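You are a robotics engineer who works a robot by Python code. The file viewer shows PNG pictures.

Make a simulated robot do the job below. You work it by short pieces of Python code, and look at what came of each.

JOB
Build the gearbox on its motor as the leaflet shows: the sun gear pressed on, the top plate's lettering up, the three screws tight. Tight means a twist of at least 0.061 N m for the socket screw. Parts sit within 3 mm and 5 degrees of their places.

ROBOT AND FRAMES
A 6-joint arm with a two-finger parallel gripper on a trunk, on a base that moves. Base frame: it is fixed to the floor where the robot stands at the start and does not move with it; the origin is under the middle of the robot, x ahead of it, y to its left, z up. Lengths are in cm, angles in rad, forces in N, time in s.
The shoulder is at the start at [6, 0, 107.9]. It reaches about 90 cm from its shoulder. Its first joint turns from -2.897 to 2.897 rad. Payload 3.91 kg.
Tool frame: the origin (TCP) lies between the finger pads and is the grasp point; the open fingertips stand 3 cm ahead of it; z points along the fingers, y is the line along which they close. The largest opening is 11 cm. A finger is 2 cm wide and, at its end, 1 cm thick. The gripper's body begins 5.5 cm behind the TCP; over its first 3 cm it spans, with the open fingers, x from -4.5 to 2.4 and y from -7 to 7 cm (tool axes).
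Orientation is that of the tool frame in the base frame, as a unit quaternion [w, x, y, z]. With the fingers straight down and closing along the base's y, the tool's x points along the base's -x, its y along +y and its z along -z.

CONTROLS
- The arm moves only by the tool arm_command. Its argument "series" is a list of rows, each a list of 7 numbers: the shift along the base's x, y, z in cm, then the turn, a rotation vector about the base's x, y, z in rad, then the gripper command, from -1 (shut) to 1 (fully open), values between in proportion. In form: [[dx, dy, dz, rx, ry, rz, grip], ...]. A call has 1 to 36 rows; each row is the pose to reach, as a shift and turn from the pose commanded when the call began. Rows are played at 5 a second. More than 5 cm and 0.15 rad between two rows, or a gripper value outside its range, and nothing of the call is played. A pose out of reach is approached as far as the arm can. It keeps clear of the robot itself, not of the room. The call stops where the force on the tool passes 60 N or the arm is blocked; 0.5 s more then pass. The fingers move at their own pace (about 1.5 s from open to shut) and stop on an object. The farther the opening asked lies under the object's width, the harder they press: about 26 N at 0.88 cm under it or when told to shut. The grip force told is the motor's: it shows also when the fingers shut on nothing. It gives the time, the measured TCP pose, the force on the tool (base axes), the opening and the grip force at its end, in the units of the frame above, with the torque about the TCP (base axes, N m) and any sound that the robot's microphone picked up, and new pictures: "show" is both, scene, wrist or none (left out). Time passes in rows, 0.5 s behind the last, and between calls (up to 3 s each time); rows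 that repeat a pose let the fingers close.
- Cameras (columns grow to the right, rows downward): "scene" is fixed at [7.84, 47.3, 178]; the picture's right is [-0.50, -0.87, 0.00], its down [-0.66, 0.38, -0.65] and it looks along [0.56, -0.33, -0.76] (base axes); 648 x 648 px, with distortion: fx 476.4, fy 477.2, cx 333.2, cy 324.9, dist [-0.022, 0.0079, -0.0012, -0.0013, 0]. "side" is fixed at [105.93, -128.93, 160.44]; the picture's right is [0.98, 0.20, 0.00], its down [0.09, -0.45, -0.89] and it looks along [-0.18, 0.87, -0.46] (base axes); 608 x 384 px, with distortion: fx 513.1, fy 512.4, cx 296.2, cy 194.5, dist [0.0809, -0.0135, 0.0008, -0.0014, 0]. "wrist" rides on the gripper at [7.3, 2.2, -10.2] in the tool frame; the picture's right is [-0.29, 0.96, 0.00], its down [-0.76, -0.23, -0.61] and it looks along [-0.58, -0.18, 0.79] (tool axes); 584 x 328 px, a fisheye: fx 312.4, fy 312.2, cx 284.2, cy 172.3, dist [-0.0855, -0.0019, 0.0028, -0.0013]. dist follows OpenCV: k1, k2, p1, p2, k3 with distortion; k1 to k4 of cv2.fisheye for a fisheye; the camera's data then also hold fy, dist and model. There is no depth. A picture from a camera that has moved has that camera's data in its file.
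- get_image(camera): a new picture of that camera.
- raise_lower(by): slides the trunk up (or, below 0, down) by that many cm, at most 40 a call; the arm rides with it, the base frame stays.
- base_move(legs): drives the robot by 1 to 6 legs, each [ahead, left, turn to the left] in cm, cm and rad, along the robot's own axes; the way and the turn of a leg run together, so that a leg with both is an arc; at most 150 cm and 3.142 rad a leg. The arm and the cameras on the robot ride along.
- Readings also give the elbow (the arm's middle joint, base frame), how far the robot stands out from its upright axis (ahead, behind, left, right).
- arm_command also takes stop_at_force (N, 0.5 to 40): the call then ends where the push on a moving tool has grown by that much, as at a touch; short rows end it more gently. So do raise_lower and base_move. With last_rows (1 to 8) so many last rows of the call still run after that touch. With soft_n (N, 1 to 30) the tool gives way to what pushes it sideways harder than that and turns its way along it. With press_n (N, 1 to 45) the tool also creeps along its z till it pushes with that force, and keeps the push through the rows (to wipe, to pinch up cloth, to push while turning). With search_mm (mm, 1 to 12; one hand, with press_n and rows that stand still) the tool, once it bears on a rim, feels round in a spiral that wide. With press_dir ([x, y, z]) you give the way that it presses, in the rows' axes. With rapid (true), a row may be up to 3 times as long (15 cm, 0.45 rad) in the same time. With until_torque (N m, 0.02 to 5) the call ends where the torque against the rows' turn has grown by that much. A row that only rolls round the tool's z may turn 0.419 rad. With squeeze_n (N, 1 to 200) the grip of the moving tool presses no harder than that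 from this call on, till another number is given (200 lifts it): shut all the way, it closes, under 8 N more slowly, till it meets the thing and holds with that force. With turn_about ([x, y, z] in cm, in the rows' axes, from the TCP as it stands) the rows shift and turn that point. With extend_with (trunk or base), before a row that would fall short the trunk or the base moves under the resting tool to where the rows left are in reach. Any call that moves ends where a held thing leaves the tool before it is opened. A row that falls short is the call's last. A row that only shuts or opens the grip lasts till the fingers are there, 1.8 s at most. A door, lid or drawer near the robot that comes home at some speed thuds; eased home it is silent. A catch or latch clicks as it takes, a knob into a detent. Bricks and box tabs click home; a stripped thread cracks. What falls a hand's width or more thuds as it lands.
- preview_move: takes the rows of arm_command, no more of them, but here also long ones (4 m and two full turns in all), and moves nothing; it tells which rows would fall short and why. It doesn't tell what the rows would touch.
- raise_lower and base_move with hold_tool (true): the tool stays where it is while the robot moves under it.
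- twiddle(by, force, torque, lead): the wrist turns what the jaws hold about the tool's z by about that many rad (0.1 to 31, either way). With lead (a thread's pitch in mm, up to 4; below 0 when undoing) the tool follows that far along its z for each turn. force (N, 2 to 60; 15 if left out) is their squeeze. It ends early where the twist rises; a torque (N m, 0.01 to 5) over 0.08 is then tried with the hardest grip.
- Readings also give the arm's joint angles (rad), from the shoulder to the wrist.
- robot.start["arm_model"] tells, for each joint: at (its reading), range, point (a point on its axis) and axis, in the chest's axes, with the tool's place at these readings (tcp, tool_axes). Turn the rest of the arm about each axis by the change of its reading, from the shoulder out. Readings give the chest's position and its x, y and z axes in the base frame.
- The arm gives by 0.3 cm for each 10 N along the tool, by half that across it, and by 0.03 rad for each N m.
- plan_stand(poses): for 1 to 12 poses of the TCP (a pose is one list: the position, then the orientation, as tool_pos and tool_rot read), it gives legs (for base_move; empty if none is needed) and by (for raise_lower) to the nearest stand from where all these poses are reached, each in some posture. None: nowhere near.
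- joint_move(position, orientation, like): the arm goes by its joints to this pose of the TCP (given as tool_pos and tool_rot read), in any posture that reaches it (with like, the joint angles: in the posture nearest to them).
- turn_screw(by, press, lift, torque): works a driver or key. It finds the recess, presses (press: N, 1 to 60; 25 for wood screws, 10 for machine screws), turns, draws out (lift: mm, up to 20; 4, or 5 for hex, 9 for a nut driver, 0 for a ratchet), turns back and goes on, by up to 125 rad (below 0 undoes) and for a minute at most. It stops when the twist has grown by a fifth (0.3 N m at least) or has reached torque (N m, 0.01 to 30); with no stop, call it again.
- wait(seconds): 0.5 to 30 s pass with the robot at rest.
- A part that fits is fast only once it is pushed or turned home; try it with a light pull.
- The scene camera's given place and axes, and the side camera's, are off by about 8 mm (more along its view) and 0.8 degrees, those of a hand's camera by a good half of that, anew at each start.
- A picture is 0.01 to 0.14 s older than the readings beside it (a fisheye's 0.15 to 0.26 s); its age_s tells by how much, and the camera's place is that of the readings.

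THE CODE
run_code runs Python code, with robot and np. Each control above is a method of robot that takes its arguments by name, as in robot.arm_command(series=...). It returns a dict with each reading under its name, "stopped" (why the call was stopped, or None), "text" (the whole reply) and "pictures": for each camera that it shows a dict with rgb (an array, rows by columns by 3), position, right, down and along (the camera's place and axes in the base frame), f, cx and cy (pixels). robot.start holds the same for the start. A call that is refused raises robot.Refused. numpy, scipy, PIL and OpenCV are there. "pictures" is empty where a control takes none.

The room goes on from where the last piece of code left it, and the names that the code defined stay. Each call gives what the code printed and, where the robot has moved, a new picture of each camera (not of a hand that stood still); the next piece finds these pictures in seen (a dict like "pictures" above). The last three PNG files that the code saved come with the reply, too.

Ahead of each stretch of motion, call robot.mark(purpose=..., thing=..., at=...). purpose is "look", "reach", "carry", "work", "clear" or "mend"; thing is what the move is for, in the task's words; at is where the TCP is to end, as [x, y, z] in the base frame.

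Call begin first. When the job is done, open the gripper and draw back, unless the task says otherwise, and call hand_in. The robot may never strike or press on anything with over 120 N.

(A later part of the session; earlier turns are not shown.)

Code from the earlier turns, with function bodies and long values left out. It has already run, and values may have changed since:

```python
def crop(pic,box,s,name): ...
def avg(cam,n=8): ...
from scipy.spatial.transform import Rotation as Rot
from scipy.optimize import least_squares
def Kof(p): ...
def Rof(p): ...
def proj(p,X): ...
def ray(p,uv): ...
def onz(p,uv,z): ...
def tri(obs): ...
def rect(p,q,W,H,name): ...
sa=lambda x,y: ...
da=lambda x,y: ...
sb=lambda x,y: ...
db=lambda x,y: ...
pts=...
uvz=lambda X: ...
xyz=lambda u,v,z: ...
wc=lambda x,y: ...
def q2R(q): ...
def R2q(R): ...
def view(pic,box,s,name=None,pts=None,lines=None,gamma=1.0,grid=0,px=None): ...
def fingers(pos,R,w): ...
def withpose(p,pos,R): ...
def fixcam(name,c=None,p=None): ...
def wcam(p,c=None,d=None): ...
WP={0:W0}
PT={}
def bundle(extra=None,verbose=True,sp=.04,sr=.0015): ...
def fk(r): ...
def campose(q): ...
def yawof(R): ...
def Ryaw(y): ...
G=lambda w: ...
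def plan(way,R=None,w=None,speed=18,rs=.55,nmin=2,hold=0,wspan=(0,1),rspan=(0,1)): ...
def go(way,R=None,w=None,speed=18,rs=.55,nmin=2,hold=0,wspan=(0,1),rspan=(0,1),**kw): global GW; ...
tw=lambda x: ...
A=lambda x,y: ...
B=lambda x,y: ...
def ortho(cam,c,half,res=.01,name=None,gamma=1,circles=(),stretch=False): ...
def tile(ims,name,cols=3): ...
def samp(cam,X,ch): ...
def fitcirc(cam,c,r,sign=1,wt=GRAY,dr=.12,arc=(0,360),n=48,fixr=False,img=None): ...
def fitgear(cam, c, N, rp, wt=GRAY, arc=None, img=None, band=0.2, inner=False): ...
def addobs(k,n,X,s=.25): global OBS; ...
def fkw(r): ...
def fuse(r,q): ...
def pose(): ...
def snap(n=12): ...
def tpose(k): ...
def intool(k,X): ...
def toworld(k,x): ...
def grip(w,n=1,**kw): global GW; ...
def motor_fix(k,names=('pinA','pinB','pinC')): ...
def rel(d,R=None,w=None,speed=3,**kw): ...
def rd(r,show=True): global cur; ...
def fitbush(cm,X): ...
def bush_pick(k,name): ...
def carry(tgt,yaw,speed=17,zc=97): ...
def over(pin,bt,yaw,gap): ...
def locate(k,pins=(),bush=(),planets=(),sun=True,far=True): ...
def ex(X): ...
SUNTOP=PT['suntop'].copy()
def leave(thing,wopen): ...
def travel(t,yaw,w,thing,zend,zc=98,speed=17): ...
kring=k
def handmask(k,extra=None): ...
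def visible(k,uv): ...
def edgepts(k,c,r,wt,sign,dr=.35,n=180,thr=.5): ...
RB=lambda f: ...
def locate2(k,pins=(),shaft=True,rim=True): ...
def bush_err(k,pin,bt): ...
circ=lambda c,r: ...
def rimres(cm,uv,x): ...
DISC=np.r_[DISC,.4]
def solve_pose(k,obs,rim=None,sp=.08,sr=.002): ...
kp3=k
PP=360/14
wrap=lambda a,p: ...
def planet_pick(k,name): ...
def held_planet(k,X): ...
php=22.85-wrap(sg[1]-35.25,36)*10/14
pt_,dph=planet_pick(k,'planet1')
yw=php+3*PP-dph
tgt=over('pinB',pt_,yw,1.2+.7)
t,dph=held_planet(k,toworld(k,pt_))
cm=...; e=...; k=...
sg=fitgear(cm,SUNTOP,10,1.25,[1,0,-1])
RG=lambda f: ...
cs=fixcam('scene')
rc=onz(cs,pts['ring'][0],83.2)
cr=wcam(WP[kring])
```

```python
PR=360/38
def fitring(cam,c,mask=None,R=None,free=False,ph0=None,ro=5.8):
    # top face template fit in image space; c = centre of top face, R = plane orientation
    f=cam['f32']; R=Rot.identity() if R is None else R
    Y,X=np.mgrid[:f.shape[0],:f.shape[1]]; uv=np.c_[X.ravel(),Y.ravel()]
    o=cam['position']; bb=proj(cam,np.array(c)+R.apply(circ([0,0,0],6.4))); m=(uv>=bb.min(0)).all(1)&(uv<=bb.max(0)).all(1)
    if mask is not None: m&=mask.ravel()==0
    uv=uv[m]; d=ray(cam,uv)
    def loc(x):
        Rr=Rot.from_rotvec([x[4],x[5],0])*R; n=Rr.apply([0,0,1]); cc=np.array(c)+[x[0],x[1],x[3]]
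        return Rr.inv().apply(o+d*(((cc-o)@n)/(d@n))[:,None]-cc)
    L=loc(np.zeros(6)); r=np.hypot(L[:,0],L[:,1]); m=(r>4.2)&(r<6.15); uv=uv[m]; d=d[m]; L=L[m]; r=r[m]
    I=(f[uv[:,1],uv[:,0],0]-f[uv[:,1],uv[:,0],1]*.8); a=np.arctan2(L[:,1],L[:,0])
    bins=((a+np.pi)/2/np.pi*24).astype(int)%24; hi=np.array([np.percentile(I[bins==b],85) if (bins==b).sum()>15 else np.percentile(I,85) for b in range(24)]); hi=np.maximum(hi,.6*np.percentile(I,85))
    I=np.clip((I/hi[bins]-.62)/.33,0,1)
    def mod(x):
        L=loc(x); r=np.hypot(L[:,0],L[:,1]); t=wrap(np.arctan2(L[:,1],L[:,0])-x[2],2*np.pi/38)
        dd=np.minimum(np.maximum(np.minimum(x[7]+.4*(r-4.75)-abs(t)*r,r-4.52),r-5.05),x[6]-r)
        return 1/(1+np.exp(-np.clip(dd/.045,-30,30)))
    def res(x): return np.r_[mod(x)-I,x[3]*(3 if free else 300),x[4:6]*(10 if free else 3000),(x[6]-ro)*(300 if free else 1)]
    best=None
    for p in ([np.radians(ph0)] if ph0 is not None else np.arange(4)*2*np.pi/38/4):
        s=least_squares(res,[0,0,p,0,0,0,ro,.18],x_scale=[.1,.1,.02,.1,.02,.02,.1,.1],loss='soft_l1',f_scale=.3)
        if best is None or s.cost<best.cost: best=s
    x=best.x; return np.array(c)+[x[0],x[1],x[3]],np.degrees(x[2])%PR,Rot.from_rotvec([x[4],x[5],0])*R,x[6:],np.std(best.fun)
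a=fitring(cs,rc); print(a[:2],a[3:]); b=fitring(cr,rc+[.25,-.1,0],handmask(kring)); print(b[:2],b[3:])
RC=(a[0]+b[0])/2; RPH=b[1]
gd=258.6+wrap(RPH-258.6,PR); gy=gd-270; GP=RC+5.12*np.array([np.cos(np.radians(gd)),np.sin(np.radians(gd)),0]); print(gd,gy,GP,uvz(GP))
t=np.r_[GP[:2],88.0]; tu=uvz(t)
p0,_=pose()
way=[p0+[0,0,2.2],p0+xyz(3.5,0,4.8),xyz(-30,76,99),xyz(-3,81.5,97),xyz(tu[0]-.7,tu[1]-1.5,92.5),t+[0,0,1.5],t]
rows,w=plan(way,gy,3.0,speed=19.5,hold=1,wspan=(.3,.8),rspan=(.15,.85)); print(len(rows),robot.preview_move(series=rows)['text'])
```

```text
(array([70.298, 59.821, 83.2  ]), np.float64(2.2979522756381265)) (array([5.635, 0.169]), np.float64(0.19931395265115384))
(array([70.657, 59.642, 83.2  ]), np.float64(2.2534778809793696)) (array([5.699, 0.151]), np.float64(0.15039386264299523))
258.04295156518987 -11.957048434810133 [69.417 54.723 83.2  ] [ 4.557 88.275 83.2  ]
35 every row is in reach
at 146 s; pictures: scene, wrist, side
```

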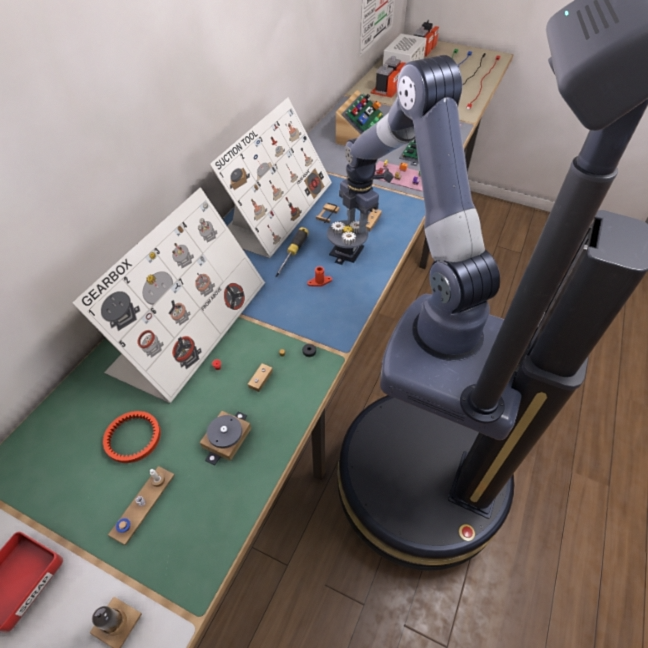

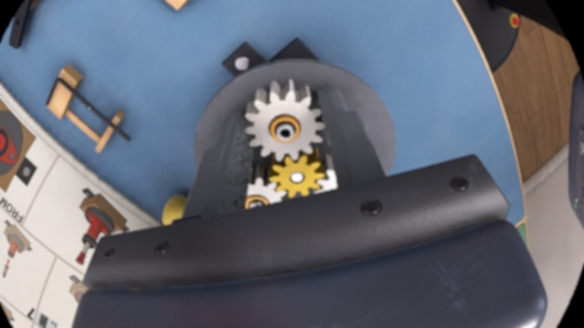

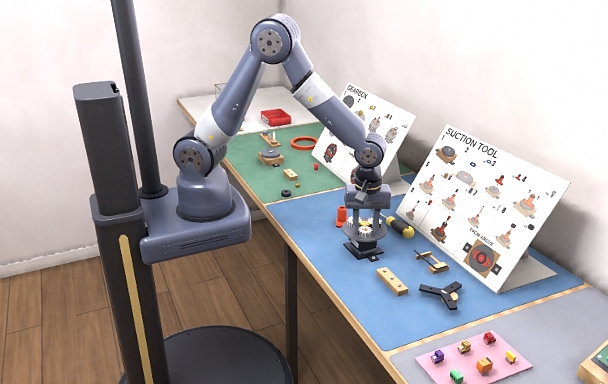

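```python
leave('third planet gear',4.8)
robot.mark(purpose='reach',thing='ring gear',at=[float(t[0]),float(t[1]),85.25])
go(way,gy,3.0,speed=19.5,hold=1,wspan=(.3,.8),rspan=(.15,.85))
k=snap(); cm=wcam(WP[k]); b=fitring(cm,RC,handmask(k)); print(b[:2],b[3:],intool(k,b[0]),cur['trunk travel left (down, up)'],cur['joint angles'])
view(cm,(220,0,480,190),4.8,'a.png',lines=[circ(b[0],b[3][0]),circ(b[0],4.52)],pts=[b[0]+4.6*np.array([np.cos(np.radians(b[1]+i*PR)),np.sin(np.radians(b[1]+i*PR)),0]) for i in range(38)])
```

```text
t 146.5 pos [100.34, -14.01, 92.07] yaw 100.14 tilt [-0.233  0.793] F [0.1, 0.9, 0.5] M [0.0, -0.01, -0.02] w 4.83 g 0.1 q6 -1.822 stop None
    ['mean force: [0.17, 0.96, 0.69]']
t 154.3 pos [69.42, 54.85, 88.28] yaw -11.71 tilt [-0.126 -0.102] F [0.8, 0.2, -0.4] M [-0.01, 0.01, 0.02] w 3.02 g 0.0 q6 1.574 stop None
snap 44 tcp [69.497 54.772 88.225] yaw -11.81 tilt [-0.1   -0.085]
(array([70.593, 59.693, 83.199]), np.float64(2.4848677176432816)) (array([5.692, 0.14 ]), np.float64(0.1212544732021438)) [-0.073  5.051  5.017] [-51.9, 7.1] [-0.766, 1.375, 0.0, 0.379, 0.003, 1.388, 1.574]
at 154 s; pictures: scene, wrist, side, a.png
```

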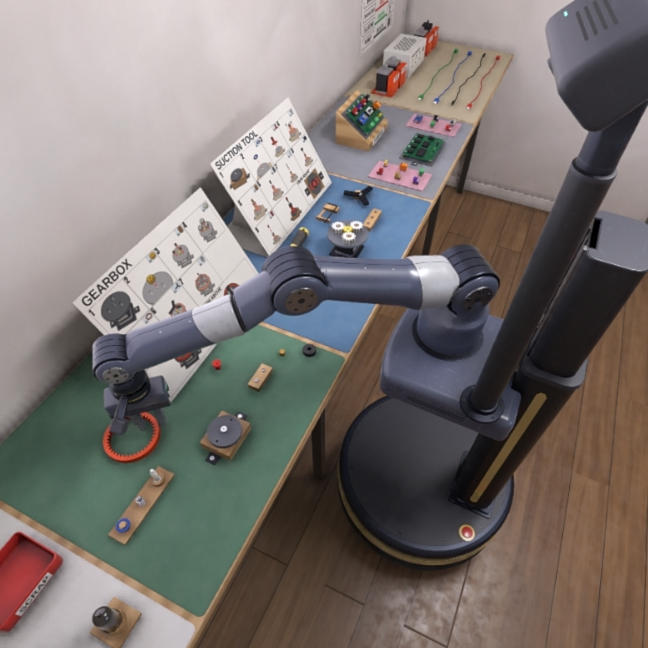

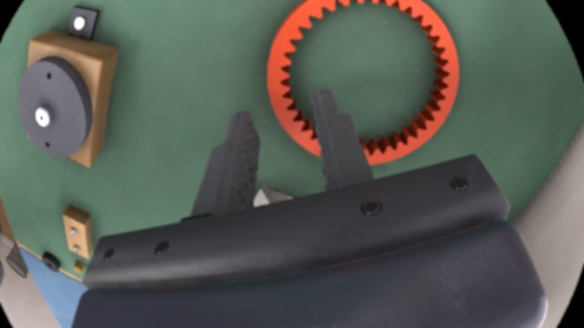

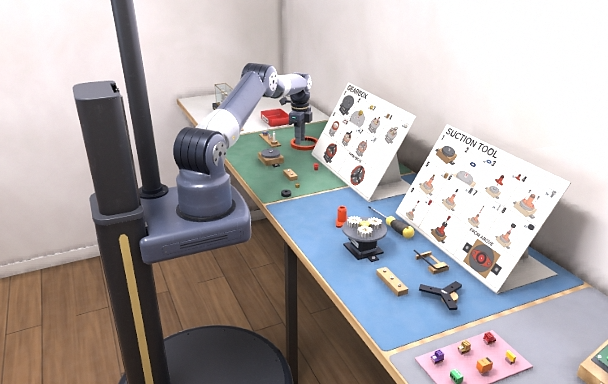

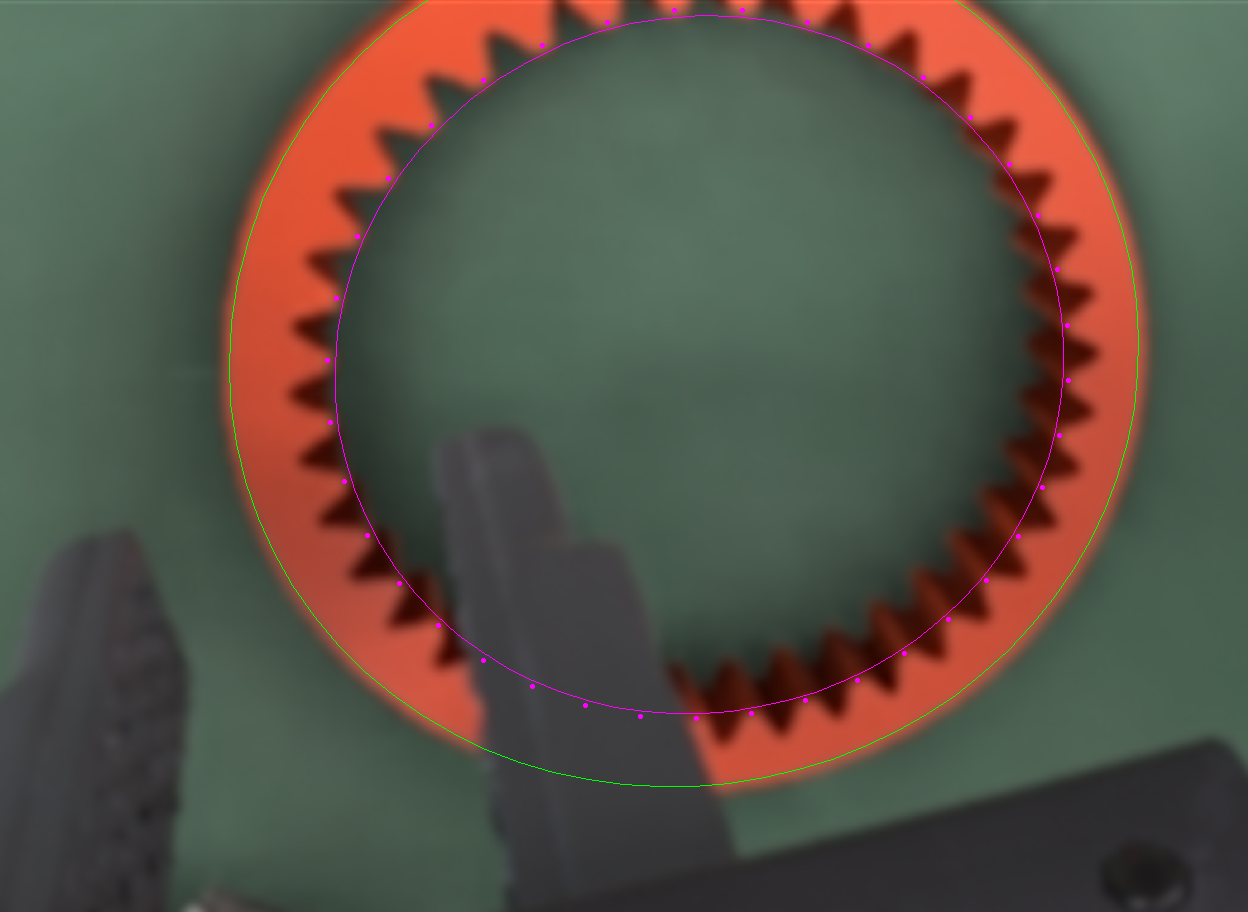

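```python
p,R=tpose(k); d=b[0]-R.apply([0,5.12,0])-p
rel([[d[0],d[1],-1.2],[d[0],d[1],85.3-p[2]]],None,2.6,speed=5)
k=snap(); cm=wcam(WP[k]); b=fitring(cm,b[0],handmask(k)); print(b[:2],b[3:],intool(k,b[0]))
grip(0,1)
k=snap(); cm=wcam(WP[k]); b=fitring(cm,b[0],handmask(k)); rt=intool(k,b[0]); rdph=wrap(b[1]-yawof(WP[k]['tR']),PR); print(b[:2],b[3:],rt,rdph); kr1=k
def showring(cm,b,name,box=(220,0,500,220),s=4.4,extra=[]):
    view(cm,box,s,name,lines=[b[0]+b[2].apply(circ([0,0,0],r)) for r in(b[3][0],4.52)],pts=[b[0]+b[2].apply(4.6*np.array([np.cos(np.radians(b[1]+i*PR)),np.sin(np.radians(b[1]+i*PR)),0])) for i in range(38)]+extra)
showring(cm,b,'a.png')
```

```text
t 155.4 pos [69.42, 54.65, 85.18] yaw -11.71 tilt [-0.137 -0.216] F [0.5, 0.3, 0.6] M [0.0, 0.04, 0.01] w 2.7 g 0.1 q6 1.574 stop None
snap 45 tcp [69.457 54.592 85.148] yaw -11.79 tilt [-0.153 -0.247]
(array([70.467, 59.739, 83.199]), np.float64(2.4514416476740335)) (array([5.563, 0.221]), np.float64(0.13649552461638667)) [0.059 5.254 1.924]
t 156.2 pos [69.29, 54.74, 85.15] yaw -11.82 tilt [-0.149 -0.33 ] F [0.2, -0.1, -0.3] M [0.0, 0.01, 0.02] w 1.06 g 26.2 q6 1.576 stop None
    ['mean force: [-0.15, 0.05, -0.09]']
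snap 46 tcp [69.369 54.594 85.124] yaw -11.85 tilt [-0.151 -0.267]
(array([70.478, 59.512, 83.199]), np.float64(2.2535405119180387)) (array([5.667, 0.169]), np.float64(0.14505794212822548)) [-0.079  5.051  1.899] 4.625235352736837
at 156 s; pictures: scene, wrist, side, a.png
```

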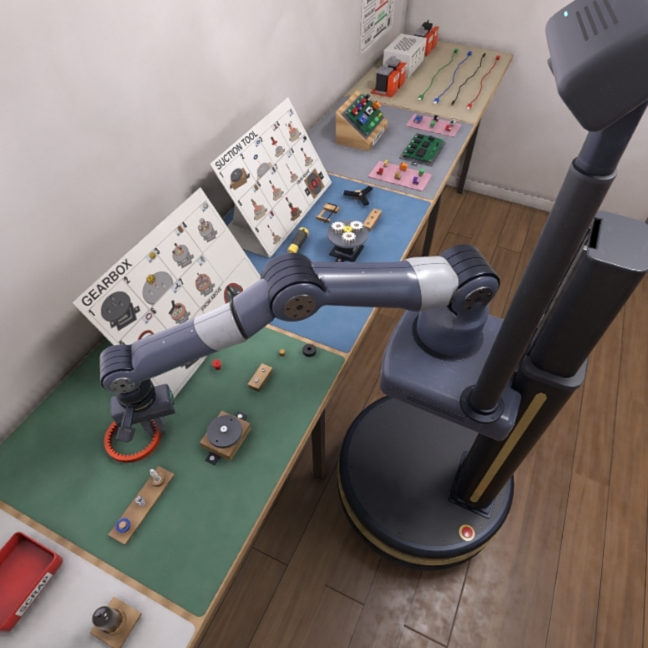

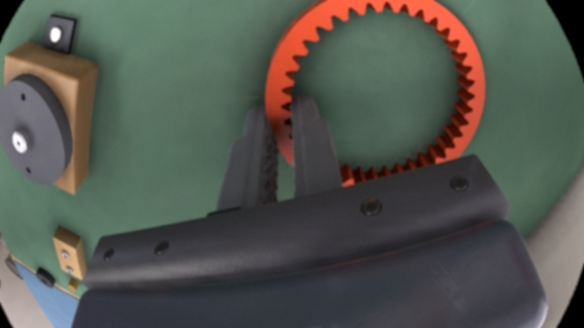

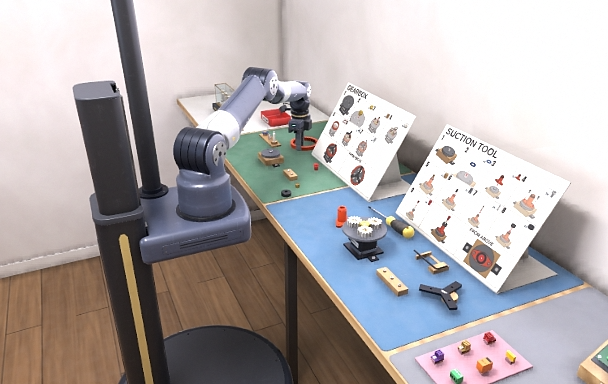

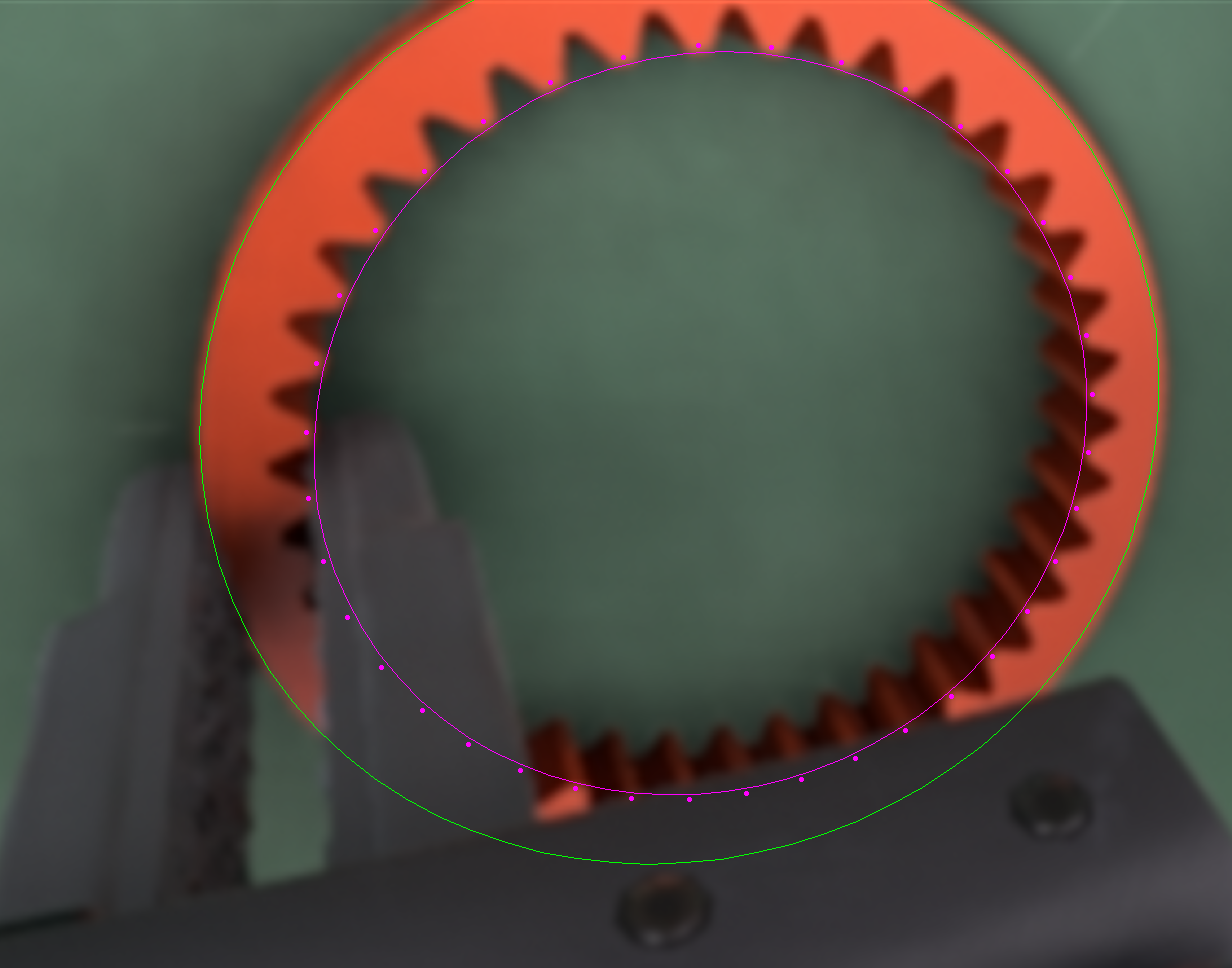

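```python
yw=-54.05; tgt=np.r_[PT['shaft'][:2],92.3]-Ryaw(yw).apply(rt); p0,_=pose(); pu=uvz(p0); print(tgt,uvz(tgt))
way=[p0+[0,0,2.5],xyz(pu[0]-.5,pu[1]-3.5,93.5),xyz(-3,77,97.5),xyz(-33,72,98),tgt+xyz(3,0,2.2),tgt+[0,0,.8],tgt]
robot.mark(purpose='carry',thing='ring gear',at=[float(tgt[0]),float(tgt[1]),91.9])
go(way,yw,speed=18,hold=1,rspan=(.2,.85))
k=snap(); cm=wcam(WP[k]); b=fitring(cm,toworld(k,rt),handmask(k),free=True,ro=5.67); print(b[:2],np.degrees(b[2].as_rotvec()),b[3:],intool(k,b[0]))
showring(cm,b,'a.png',extra=[PT[n] for n in('pinA','pinB','pinC','shaft')])
```

```text
[ 95.926 -13.6    94.199] [-66.524  70.437  94.199]
t 163.3 pos [96.07, -13.62, 94.22] yaw -53.75 tilt [ 0.102 -0.052] F [-0.3, -0.7, -0.3] M [-0.01, 0.04, -0.03] w 1.06 g 26.0 q6 0.885 stop None
snap 47 tcp [ 96.07  -13.675  94.22 ] yaw -53.82 tilt [0.174 0.005]
(array([100.18 , -10.753,  92.344]), np.float64(7.484804303789805)) [-0.009 -0.356  0.   ] (array([5.67 , 0.187]), np.float64(0.16125238961336477)) [-0.064  5.038  1.888]
at 163 s; pictures: scene, wrist, side, a.png
```

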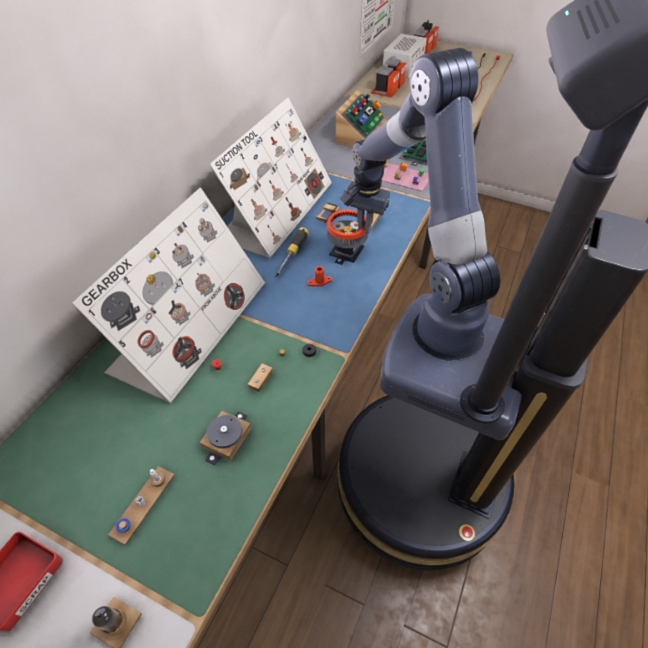

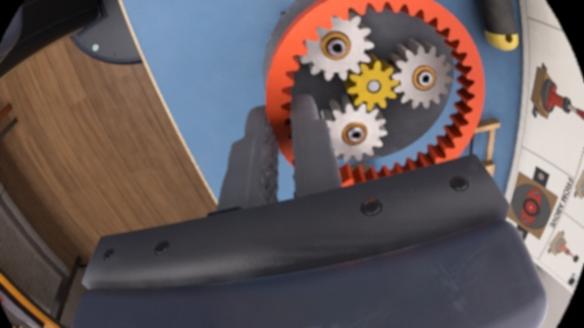

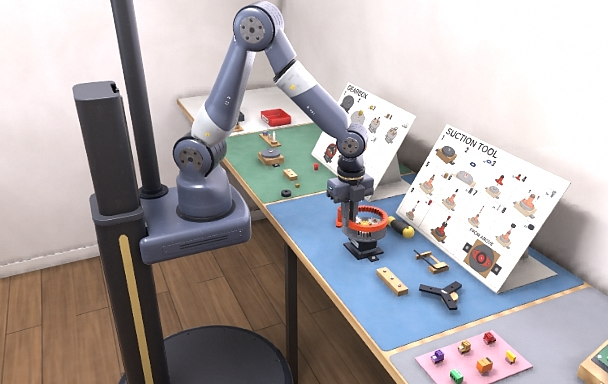

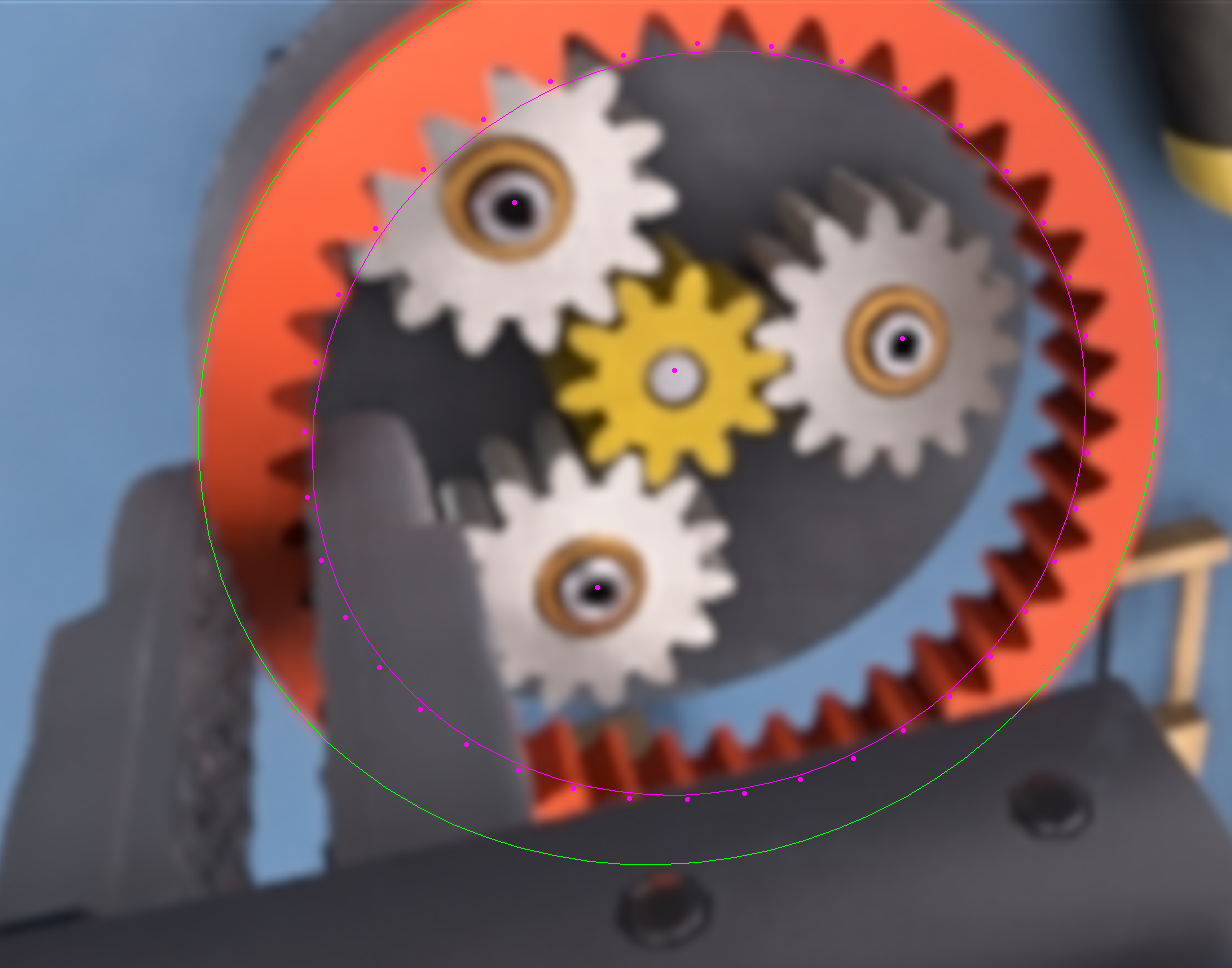

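```python
def ringfine(k,c,ph):
    cm=wcam(WP[k]); f=cm['f32']; ch=f[...,0]-f[...,2]*.9; ch2=f[...,0]; c=np.array(c,float)
    for it in range(3):
        A_=[];b_=[]
        for i in range(38):
            a0=ph+i*PR; a=np.radians(a0+np.linspace(-PR,PR,40,endpoint=False)+PR/40); z=0; ok=True
            for r in (4.68,4.76,4.84):
                X=c+np.c_[r*np.cos(a),r*np.sin(a),0*a]
                if not visible(k,proj(cm,X[::6])).all(): ok=False;break
                z+=np.sum(np.hanning(42)[1:-1]*samp(cm,X,ch)*np.exp(1j*38*(a-np.radians(a0))))
            if ok: A_.append([-np.sin(np.radians(a0)),np.cos(np.radians(a0)),4.76]); b_.append(np.angle(z)/38*4.76)
        x=np.linalg.lstsq(np.array(A_),np.array(b_),rcond=None)[0]; c[:2]+=x[:2]; ph+=np.degrees(x[2])
    print('ringfine n',len(b_),'rms',np.std(np.array(A_)@x-b_)); return c,ph%PR
def locpins(k,pins=('pinA','pinB','pinC')):
    WP[k]['d']=np.zeros(6); cm=wcam(WP[k]); obs=[(PT[n],proj(cm,fitcirc(cm,PT[n],.2,dr=.18)[0])[0],.2) for n in pins]; return solve_pose(k,obs)
cm=locpins(k)
for n in('pinA','pinB','pinC'): addobs(k,n,fitcirc(cm,PT[n],.2,dr=.18)[0])
c,ph=ringfine(k,toworld(k,rt),b[1]); rt2=intool(k,c); print(c,ph,rt2)
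print('outer',fitcirc(cm,c,5.75,-1,[1,0,-1],dr=.2,arc=list(range(5,80,3))+list(range(165,205,3))))
for kk in (44,46):
    print(kk,fitcirc(wcam(WP[kk]),[70.55,59.6,83.2],5.75,-1,[1,0,0],dr=.25,arc=list(range(45,115,3))+list(range(215,250,3))))
for n in('pinA','pinB','pinC'):
    al=np.degrees(np.arctan2(*(PT[n]-PT['shaft'])[1::-1]))
    arc={'pinA':lambda x,y:x*.8+y*.6<.6,'pinB':lambda x,y:x*.8+y*.6>-1.,'pinC':lambda x,y:x*.8-y*.6>-.3}[n]
    g=fitgear(cm,np.r_[PT[n][:2],89.9],14,1.75,[0,0,1],arc=arc)
    tang=np.dot((g[0]-PT[n])[:2],[-np.sin(np.radians(al)),np.cos(np.radians(al))])
    print(n,g[0]-PT[n],g[1],g[3],'ring phase wanted',(al+wrap(g[1]-al,PP)*14/38+np.degrees(tang/4.75)+PR/2)%PR)
print('err',PT['shaft']-c)
```

```text
locate d [-0.033  0.065 -0.018] [-0.031  0.029 -0.016] res [-0.6 -0.6 -0.3  1.3  1.1 -0.4] rim None
ringfine n 17 rms 0.006753225825359957
[100.174 -10.694  92.312] 7.538272851312554 [-0.083  5.057  1.899]
outer (array([100.203, -10.71 ,  92.312]), np.float64(5.727748515122498), np.float64(0.005873952092844612))
44 (array([70.622, 59.698, 83.2  ]), np.float64(5.781641013254446), np.float64(0.0019944599229528848))
46 (array([70.506, 59.529, 83.2  ]), np.float64(5.738753516610858), np.float64(0.00450336170062382))
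pinA [ 0.113 -0.066 -0.367] 23.001176840973432 0.1171380801630431 ring phase wanted 5.782754726342731
pinB [ 0.046 -0.135 -0.365] 22.910611487321944 0.1527138291556516 ring phase wanted 7.580232974437436
pinC [-0.043  0.065 -0.365] 22.769447552333943 0.10517418510923826 ring phase wanted 6.669787167653368
err [-0.112 -0.005 -2.351]
at 163 s; pictures: none, as the robot has not moved
```

```python
rt=np.array([-.14,5.09,2.0]); p,R=tpose(k); rdph=wrap(ph-yawof(R),PR)
RT=np.r_[PT['shaft'][:2]+[.04,-.025],91.35]
Rn=Rot.from_euler('z',-.7,degrees=True)*R; d=RT-Rn.apply(rt)-p; print(d)
rel([[d[0]*.8,d[1]*.8,-.4],[d[0]*.8,d[1]*.8,d[2]]],Rot.from_euler('z',-.7,degrees=True)*pose()[1],speed=2)
k=snap(); cm=locpins(k); p,R=tpose(k); print('err',RT-toworld(k,rt),'phase',(yawof(R)+rdph)%PR)
view(cm,(240,0,500,200),4.8,'a.png')
```

```text
[-0.168  0.048 -0.861]
t 164.2 pos [95.93, -13.4, 93.49] yaw -54.77 tilt [0.264 0.509] F [0.1, 0.4, -1.0] M [-0.04, -0.01, 0.0] w 1.06 g 25.9 q6 0.895 stop None
snap 48 tcp [ 95.96  -13.509  93.397] yaw -54.76 tilt [0.219 0.384]
locate d [-0.073  0.093  0.08 ] [-0.044  0.005  0.105] res [-0.3 -0.7  0.5  2.3 -0.1 -0.4] rim None
err [-0.026 -0.149 -0.159] phase 6.7163764969917
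at 164 s; pictures: scene, wrist, side, a.png
```

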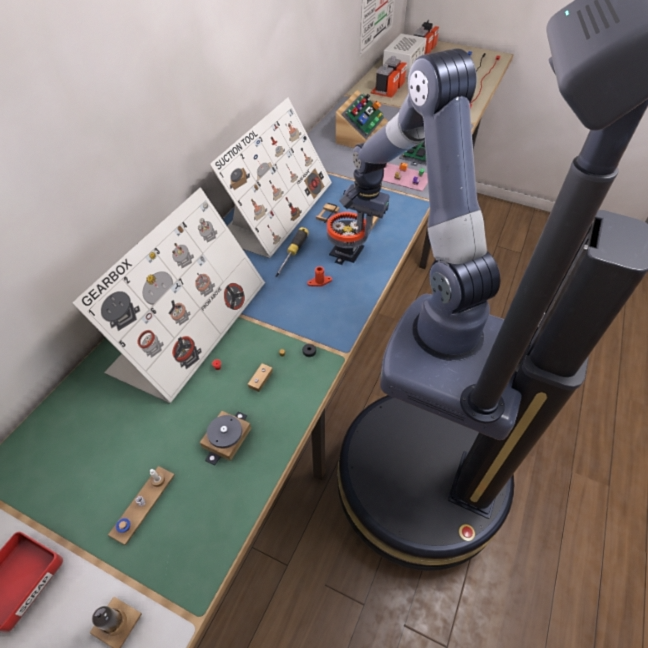

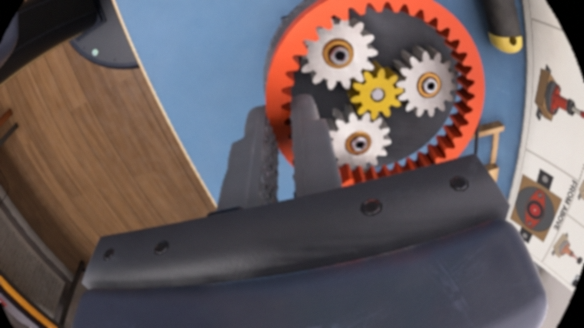

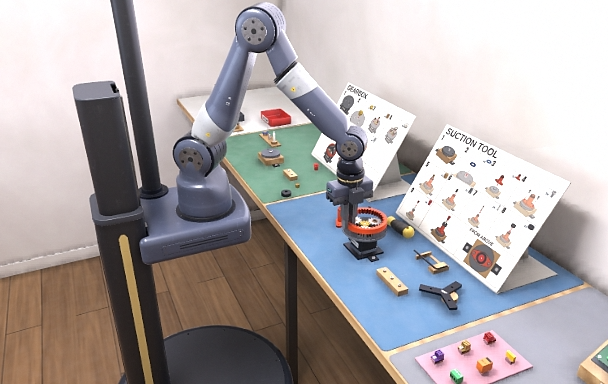

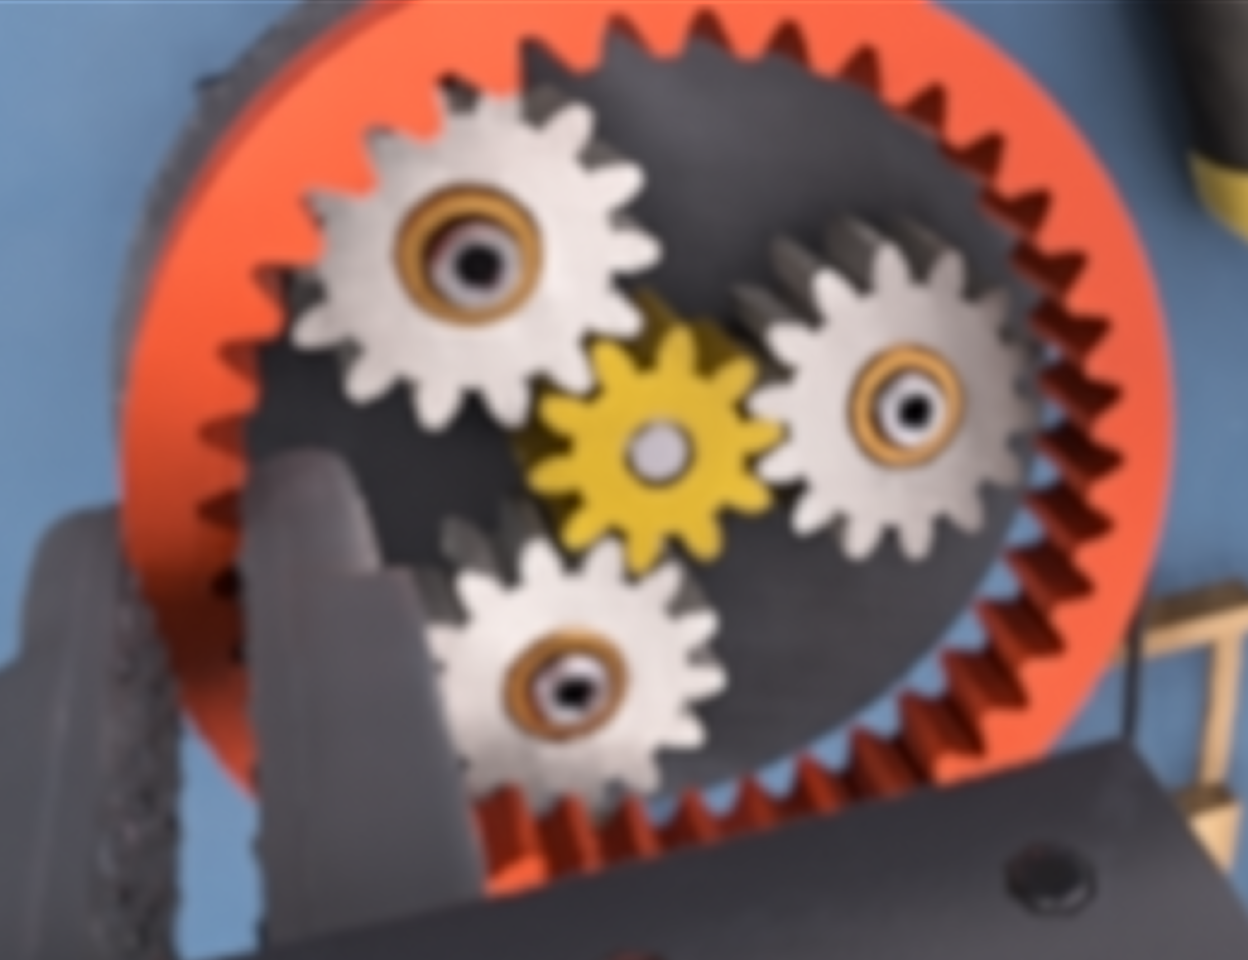

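```python
rel([-.02,-.12,-.2],speed=1)
k=snap(); cm=locpins(k); p,R=tpose(k); e=RT-toworld(k,rt); print('err',e,'phase',(yawof(R)+rdph)%PR)
if np.hypot(*e[:2])<.09:
    rel([[e[0]*.5,e[1]*.5,-.15],[e[0]*.5,e[1]*.5,e[2]-1.5]],speed=1.0,stop_at_force=2.5)
    k=snap(); cm=locpins(k); p,R=tpose(k); e=RT-toworld(k,rt); print('err',e,'phase',(yawof(R)+rdph)%PR)
view(cm,(240,0,500,200),4.8,'a.png')
```

```text
t 165.0 pos [95.92, -13.66, 93.22] yaw -54.77 tilt [0.264 0.509] F [-0.4, 0.0, -0.5] M [0.06, 0.03, 0.02] w 1.06 g 26.0 q6 0.89 stop None
snap 49 tcp [ 95.971 -13.704  93.183] yaw -54.77 tilt [0.273 0.403]
locate d [-0.058  0.134 -0.025] [-0.039  0.029 -0.024] res [-0.8 -0.4 -0.3  1.5  1.  -0.6] rim None
err [-0.059  0.015  0.156] phase 6.57839814055621
t 167.4 pos [95.82, -13.53, 92.0] yaw -54.67 tilt [0.312 0.355] F [0.3, -1.0, 0.7] M [0.03, 0.03, 0.0] w 1.06 g 25.8 q6 0.895 stop stopped in row 9: the force on the tool changed by as much as was asked; the commanded pose now lies on the row's line, as far along as the tool got
snap 50 tcp [ 95.809 -13.562  91.97 ] yaw -54.72 tilt [0.321 0.338]
locate d [ 0.02   0.103 -0.07 ] [-0.067  0.054  0.034] res [-1.1 -1.4  0.   1.4  0.8 -0.1] rim None
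err [ 0.028 -0.102  1.417] phase 6.685733905544474
at 167 s; pictures: scene, wrist, side, a.png
```

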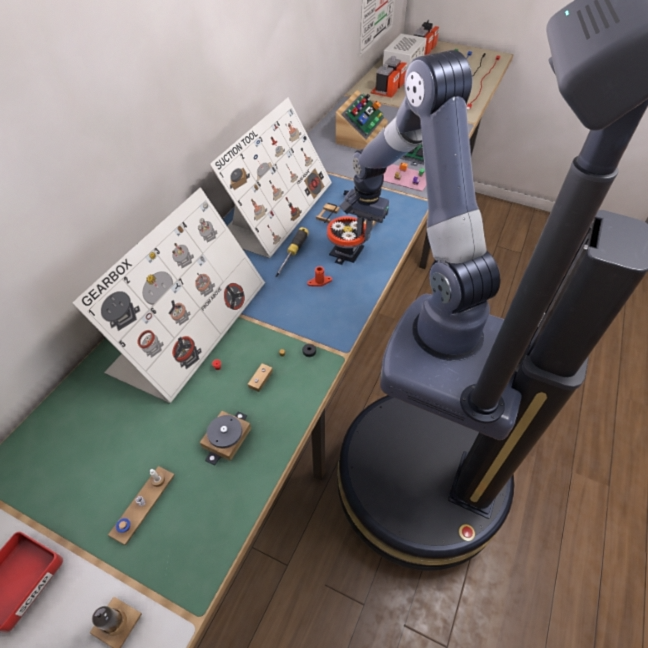

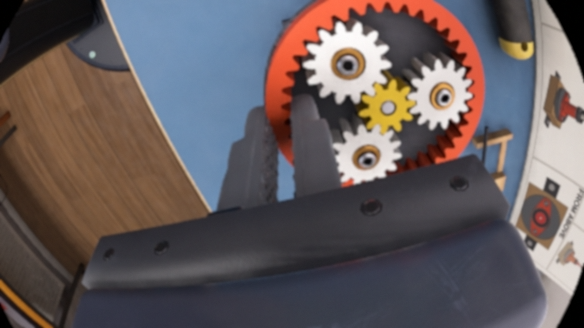

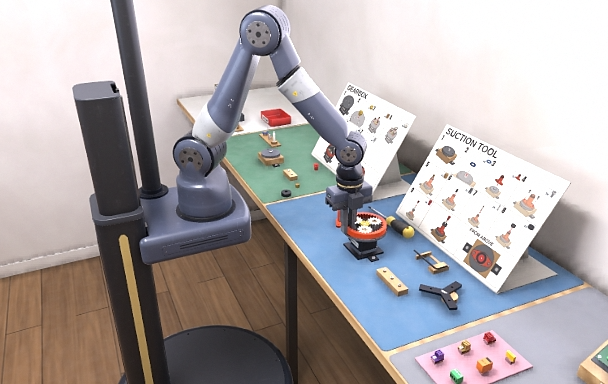

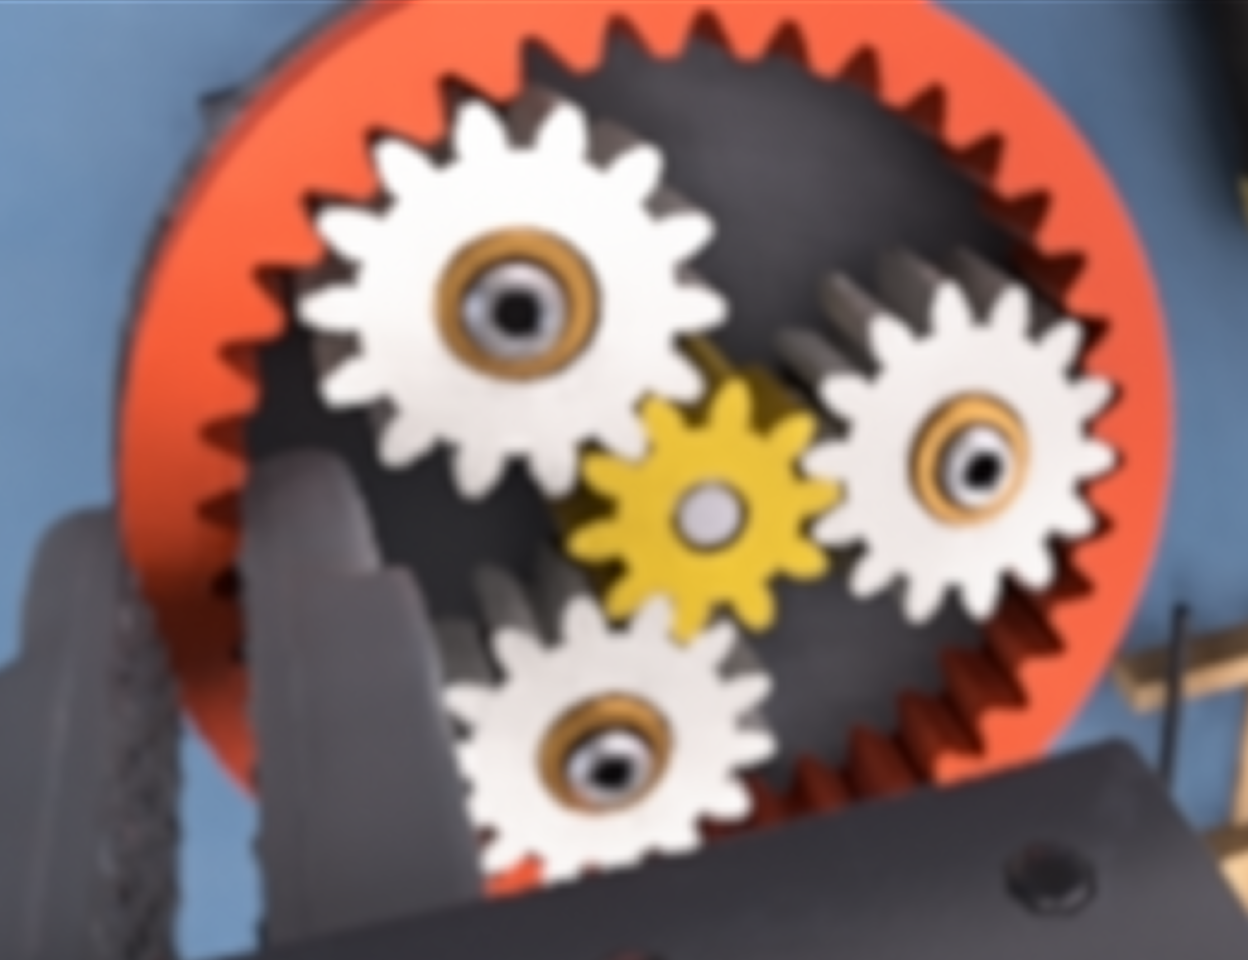

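```python
pc=tri([(fixcam('scene'),pts['plate'][0]),(fixcam('side'),pts['plate'][1]),(wcam(WP[2]),(77,184)),(wcam(WP[1]),A(323,693)),(wcam(WP[28]),(50,142))]); print(pc); pc=pc[0]
tile([ortho(wcam(WP[kk]),pc,7,.03,gamma=.55) for kk in(2,14,16,28,31)]+[ortho(fixcam('side'),pc,7,.03,gamma=.7)],'a.png')
tile([view(wcam(WP[kp3]),(395,110,525,175),10)],'b.png')
tile([view(wcam(WP[31]),(0,10,210,220),5.5,gamma=.7)],'c.png')
```

```text
(array([120.146, -27.67 ,  83.736]), [array([-0.2,  0.2]), array([-0.1, -0. ]), array([-0.2, -0.1]), array([0. , 0.6]), array([-0.4, -0.8])])
at 167 s; pictures: a.png, b.png, c.png
```

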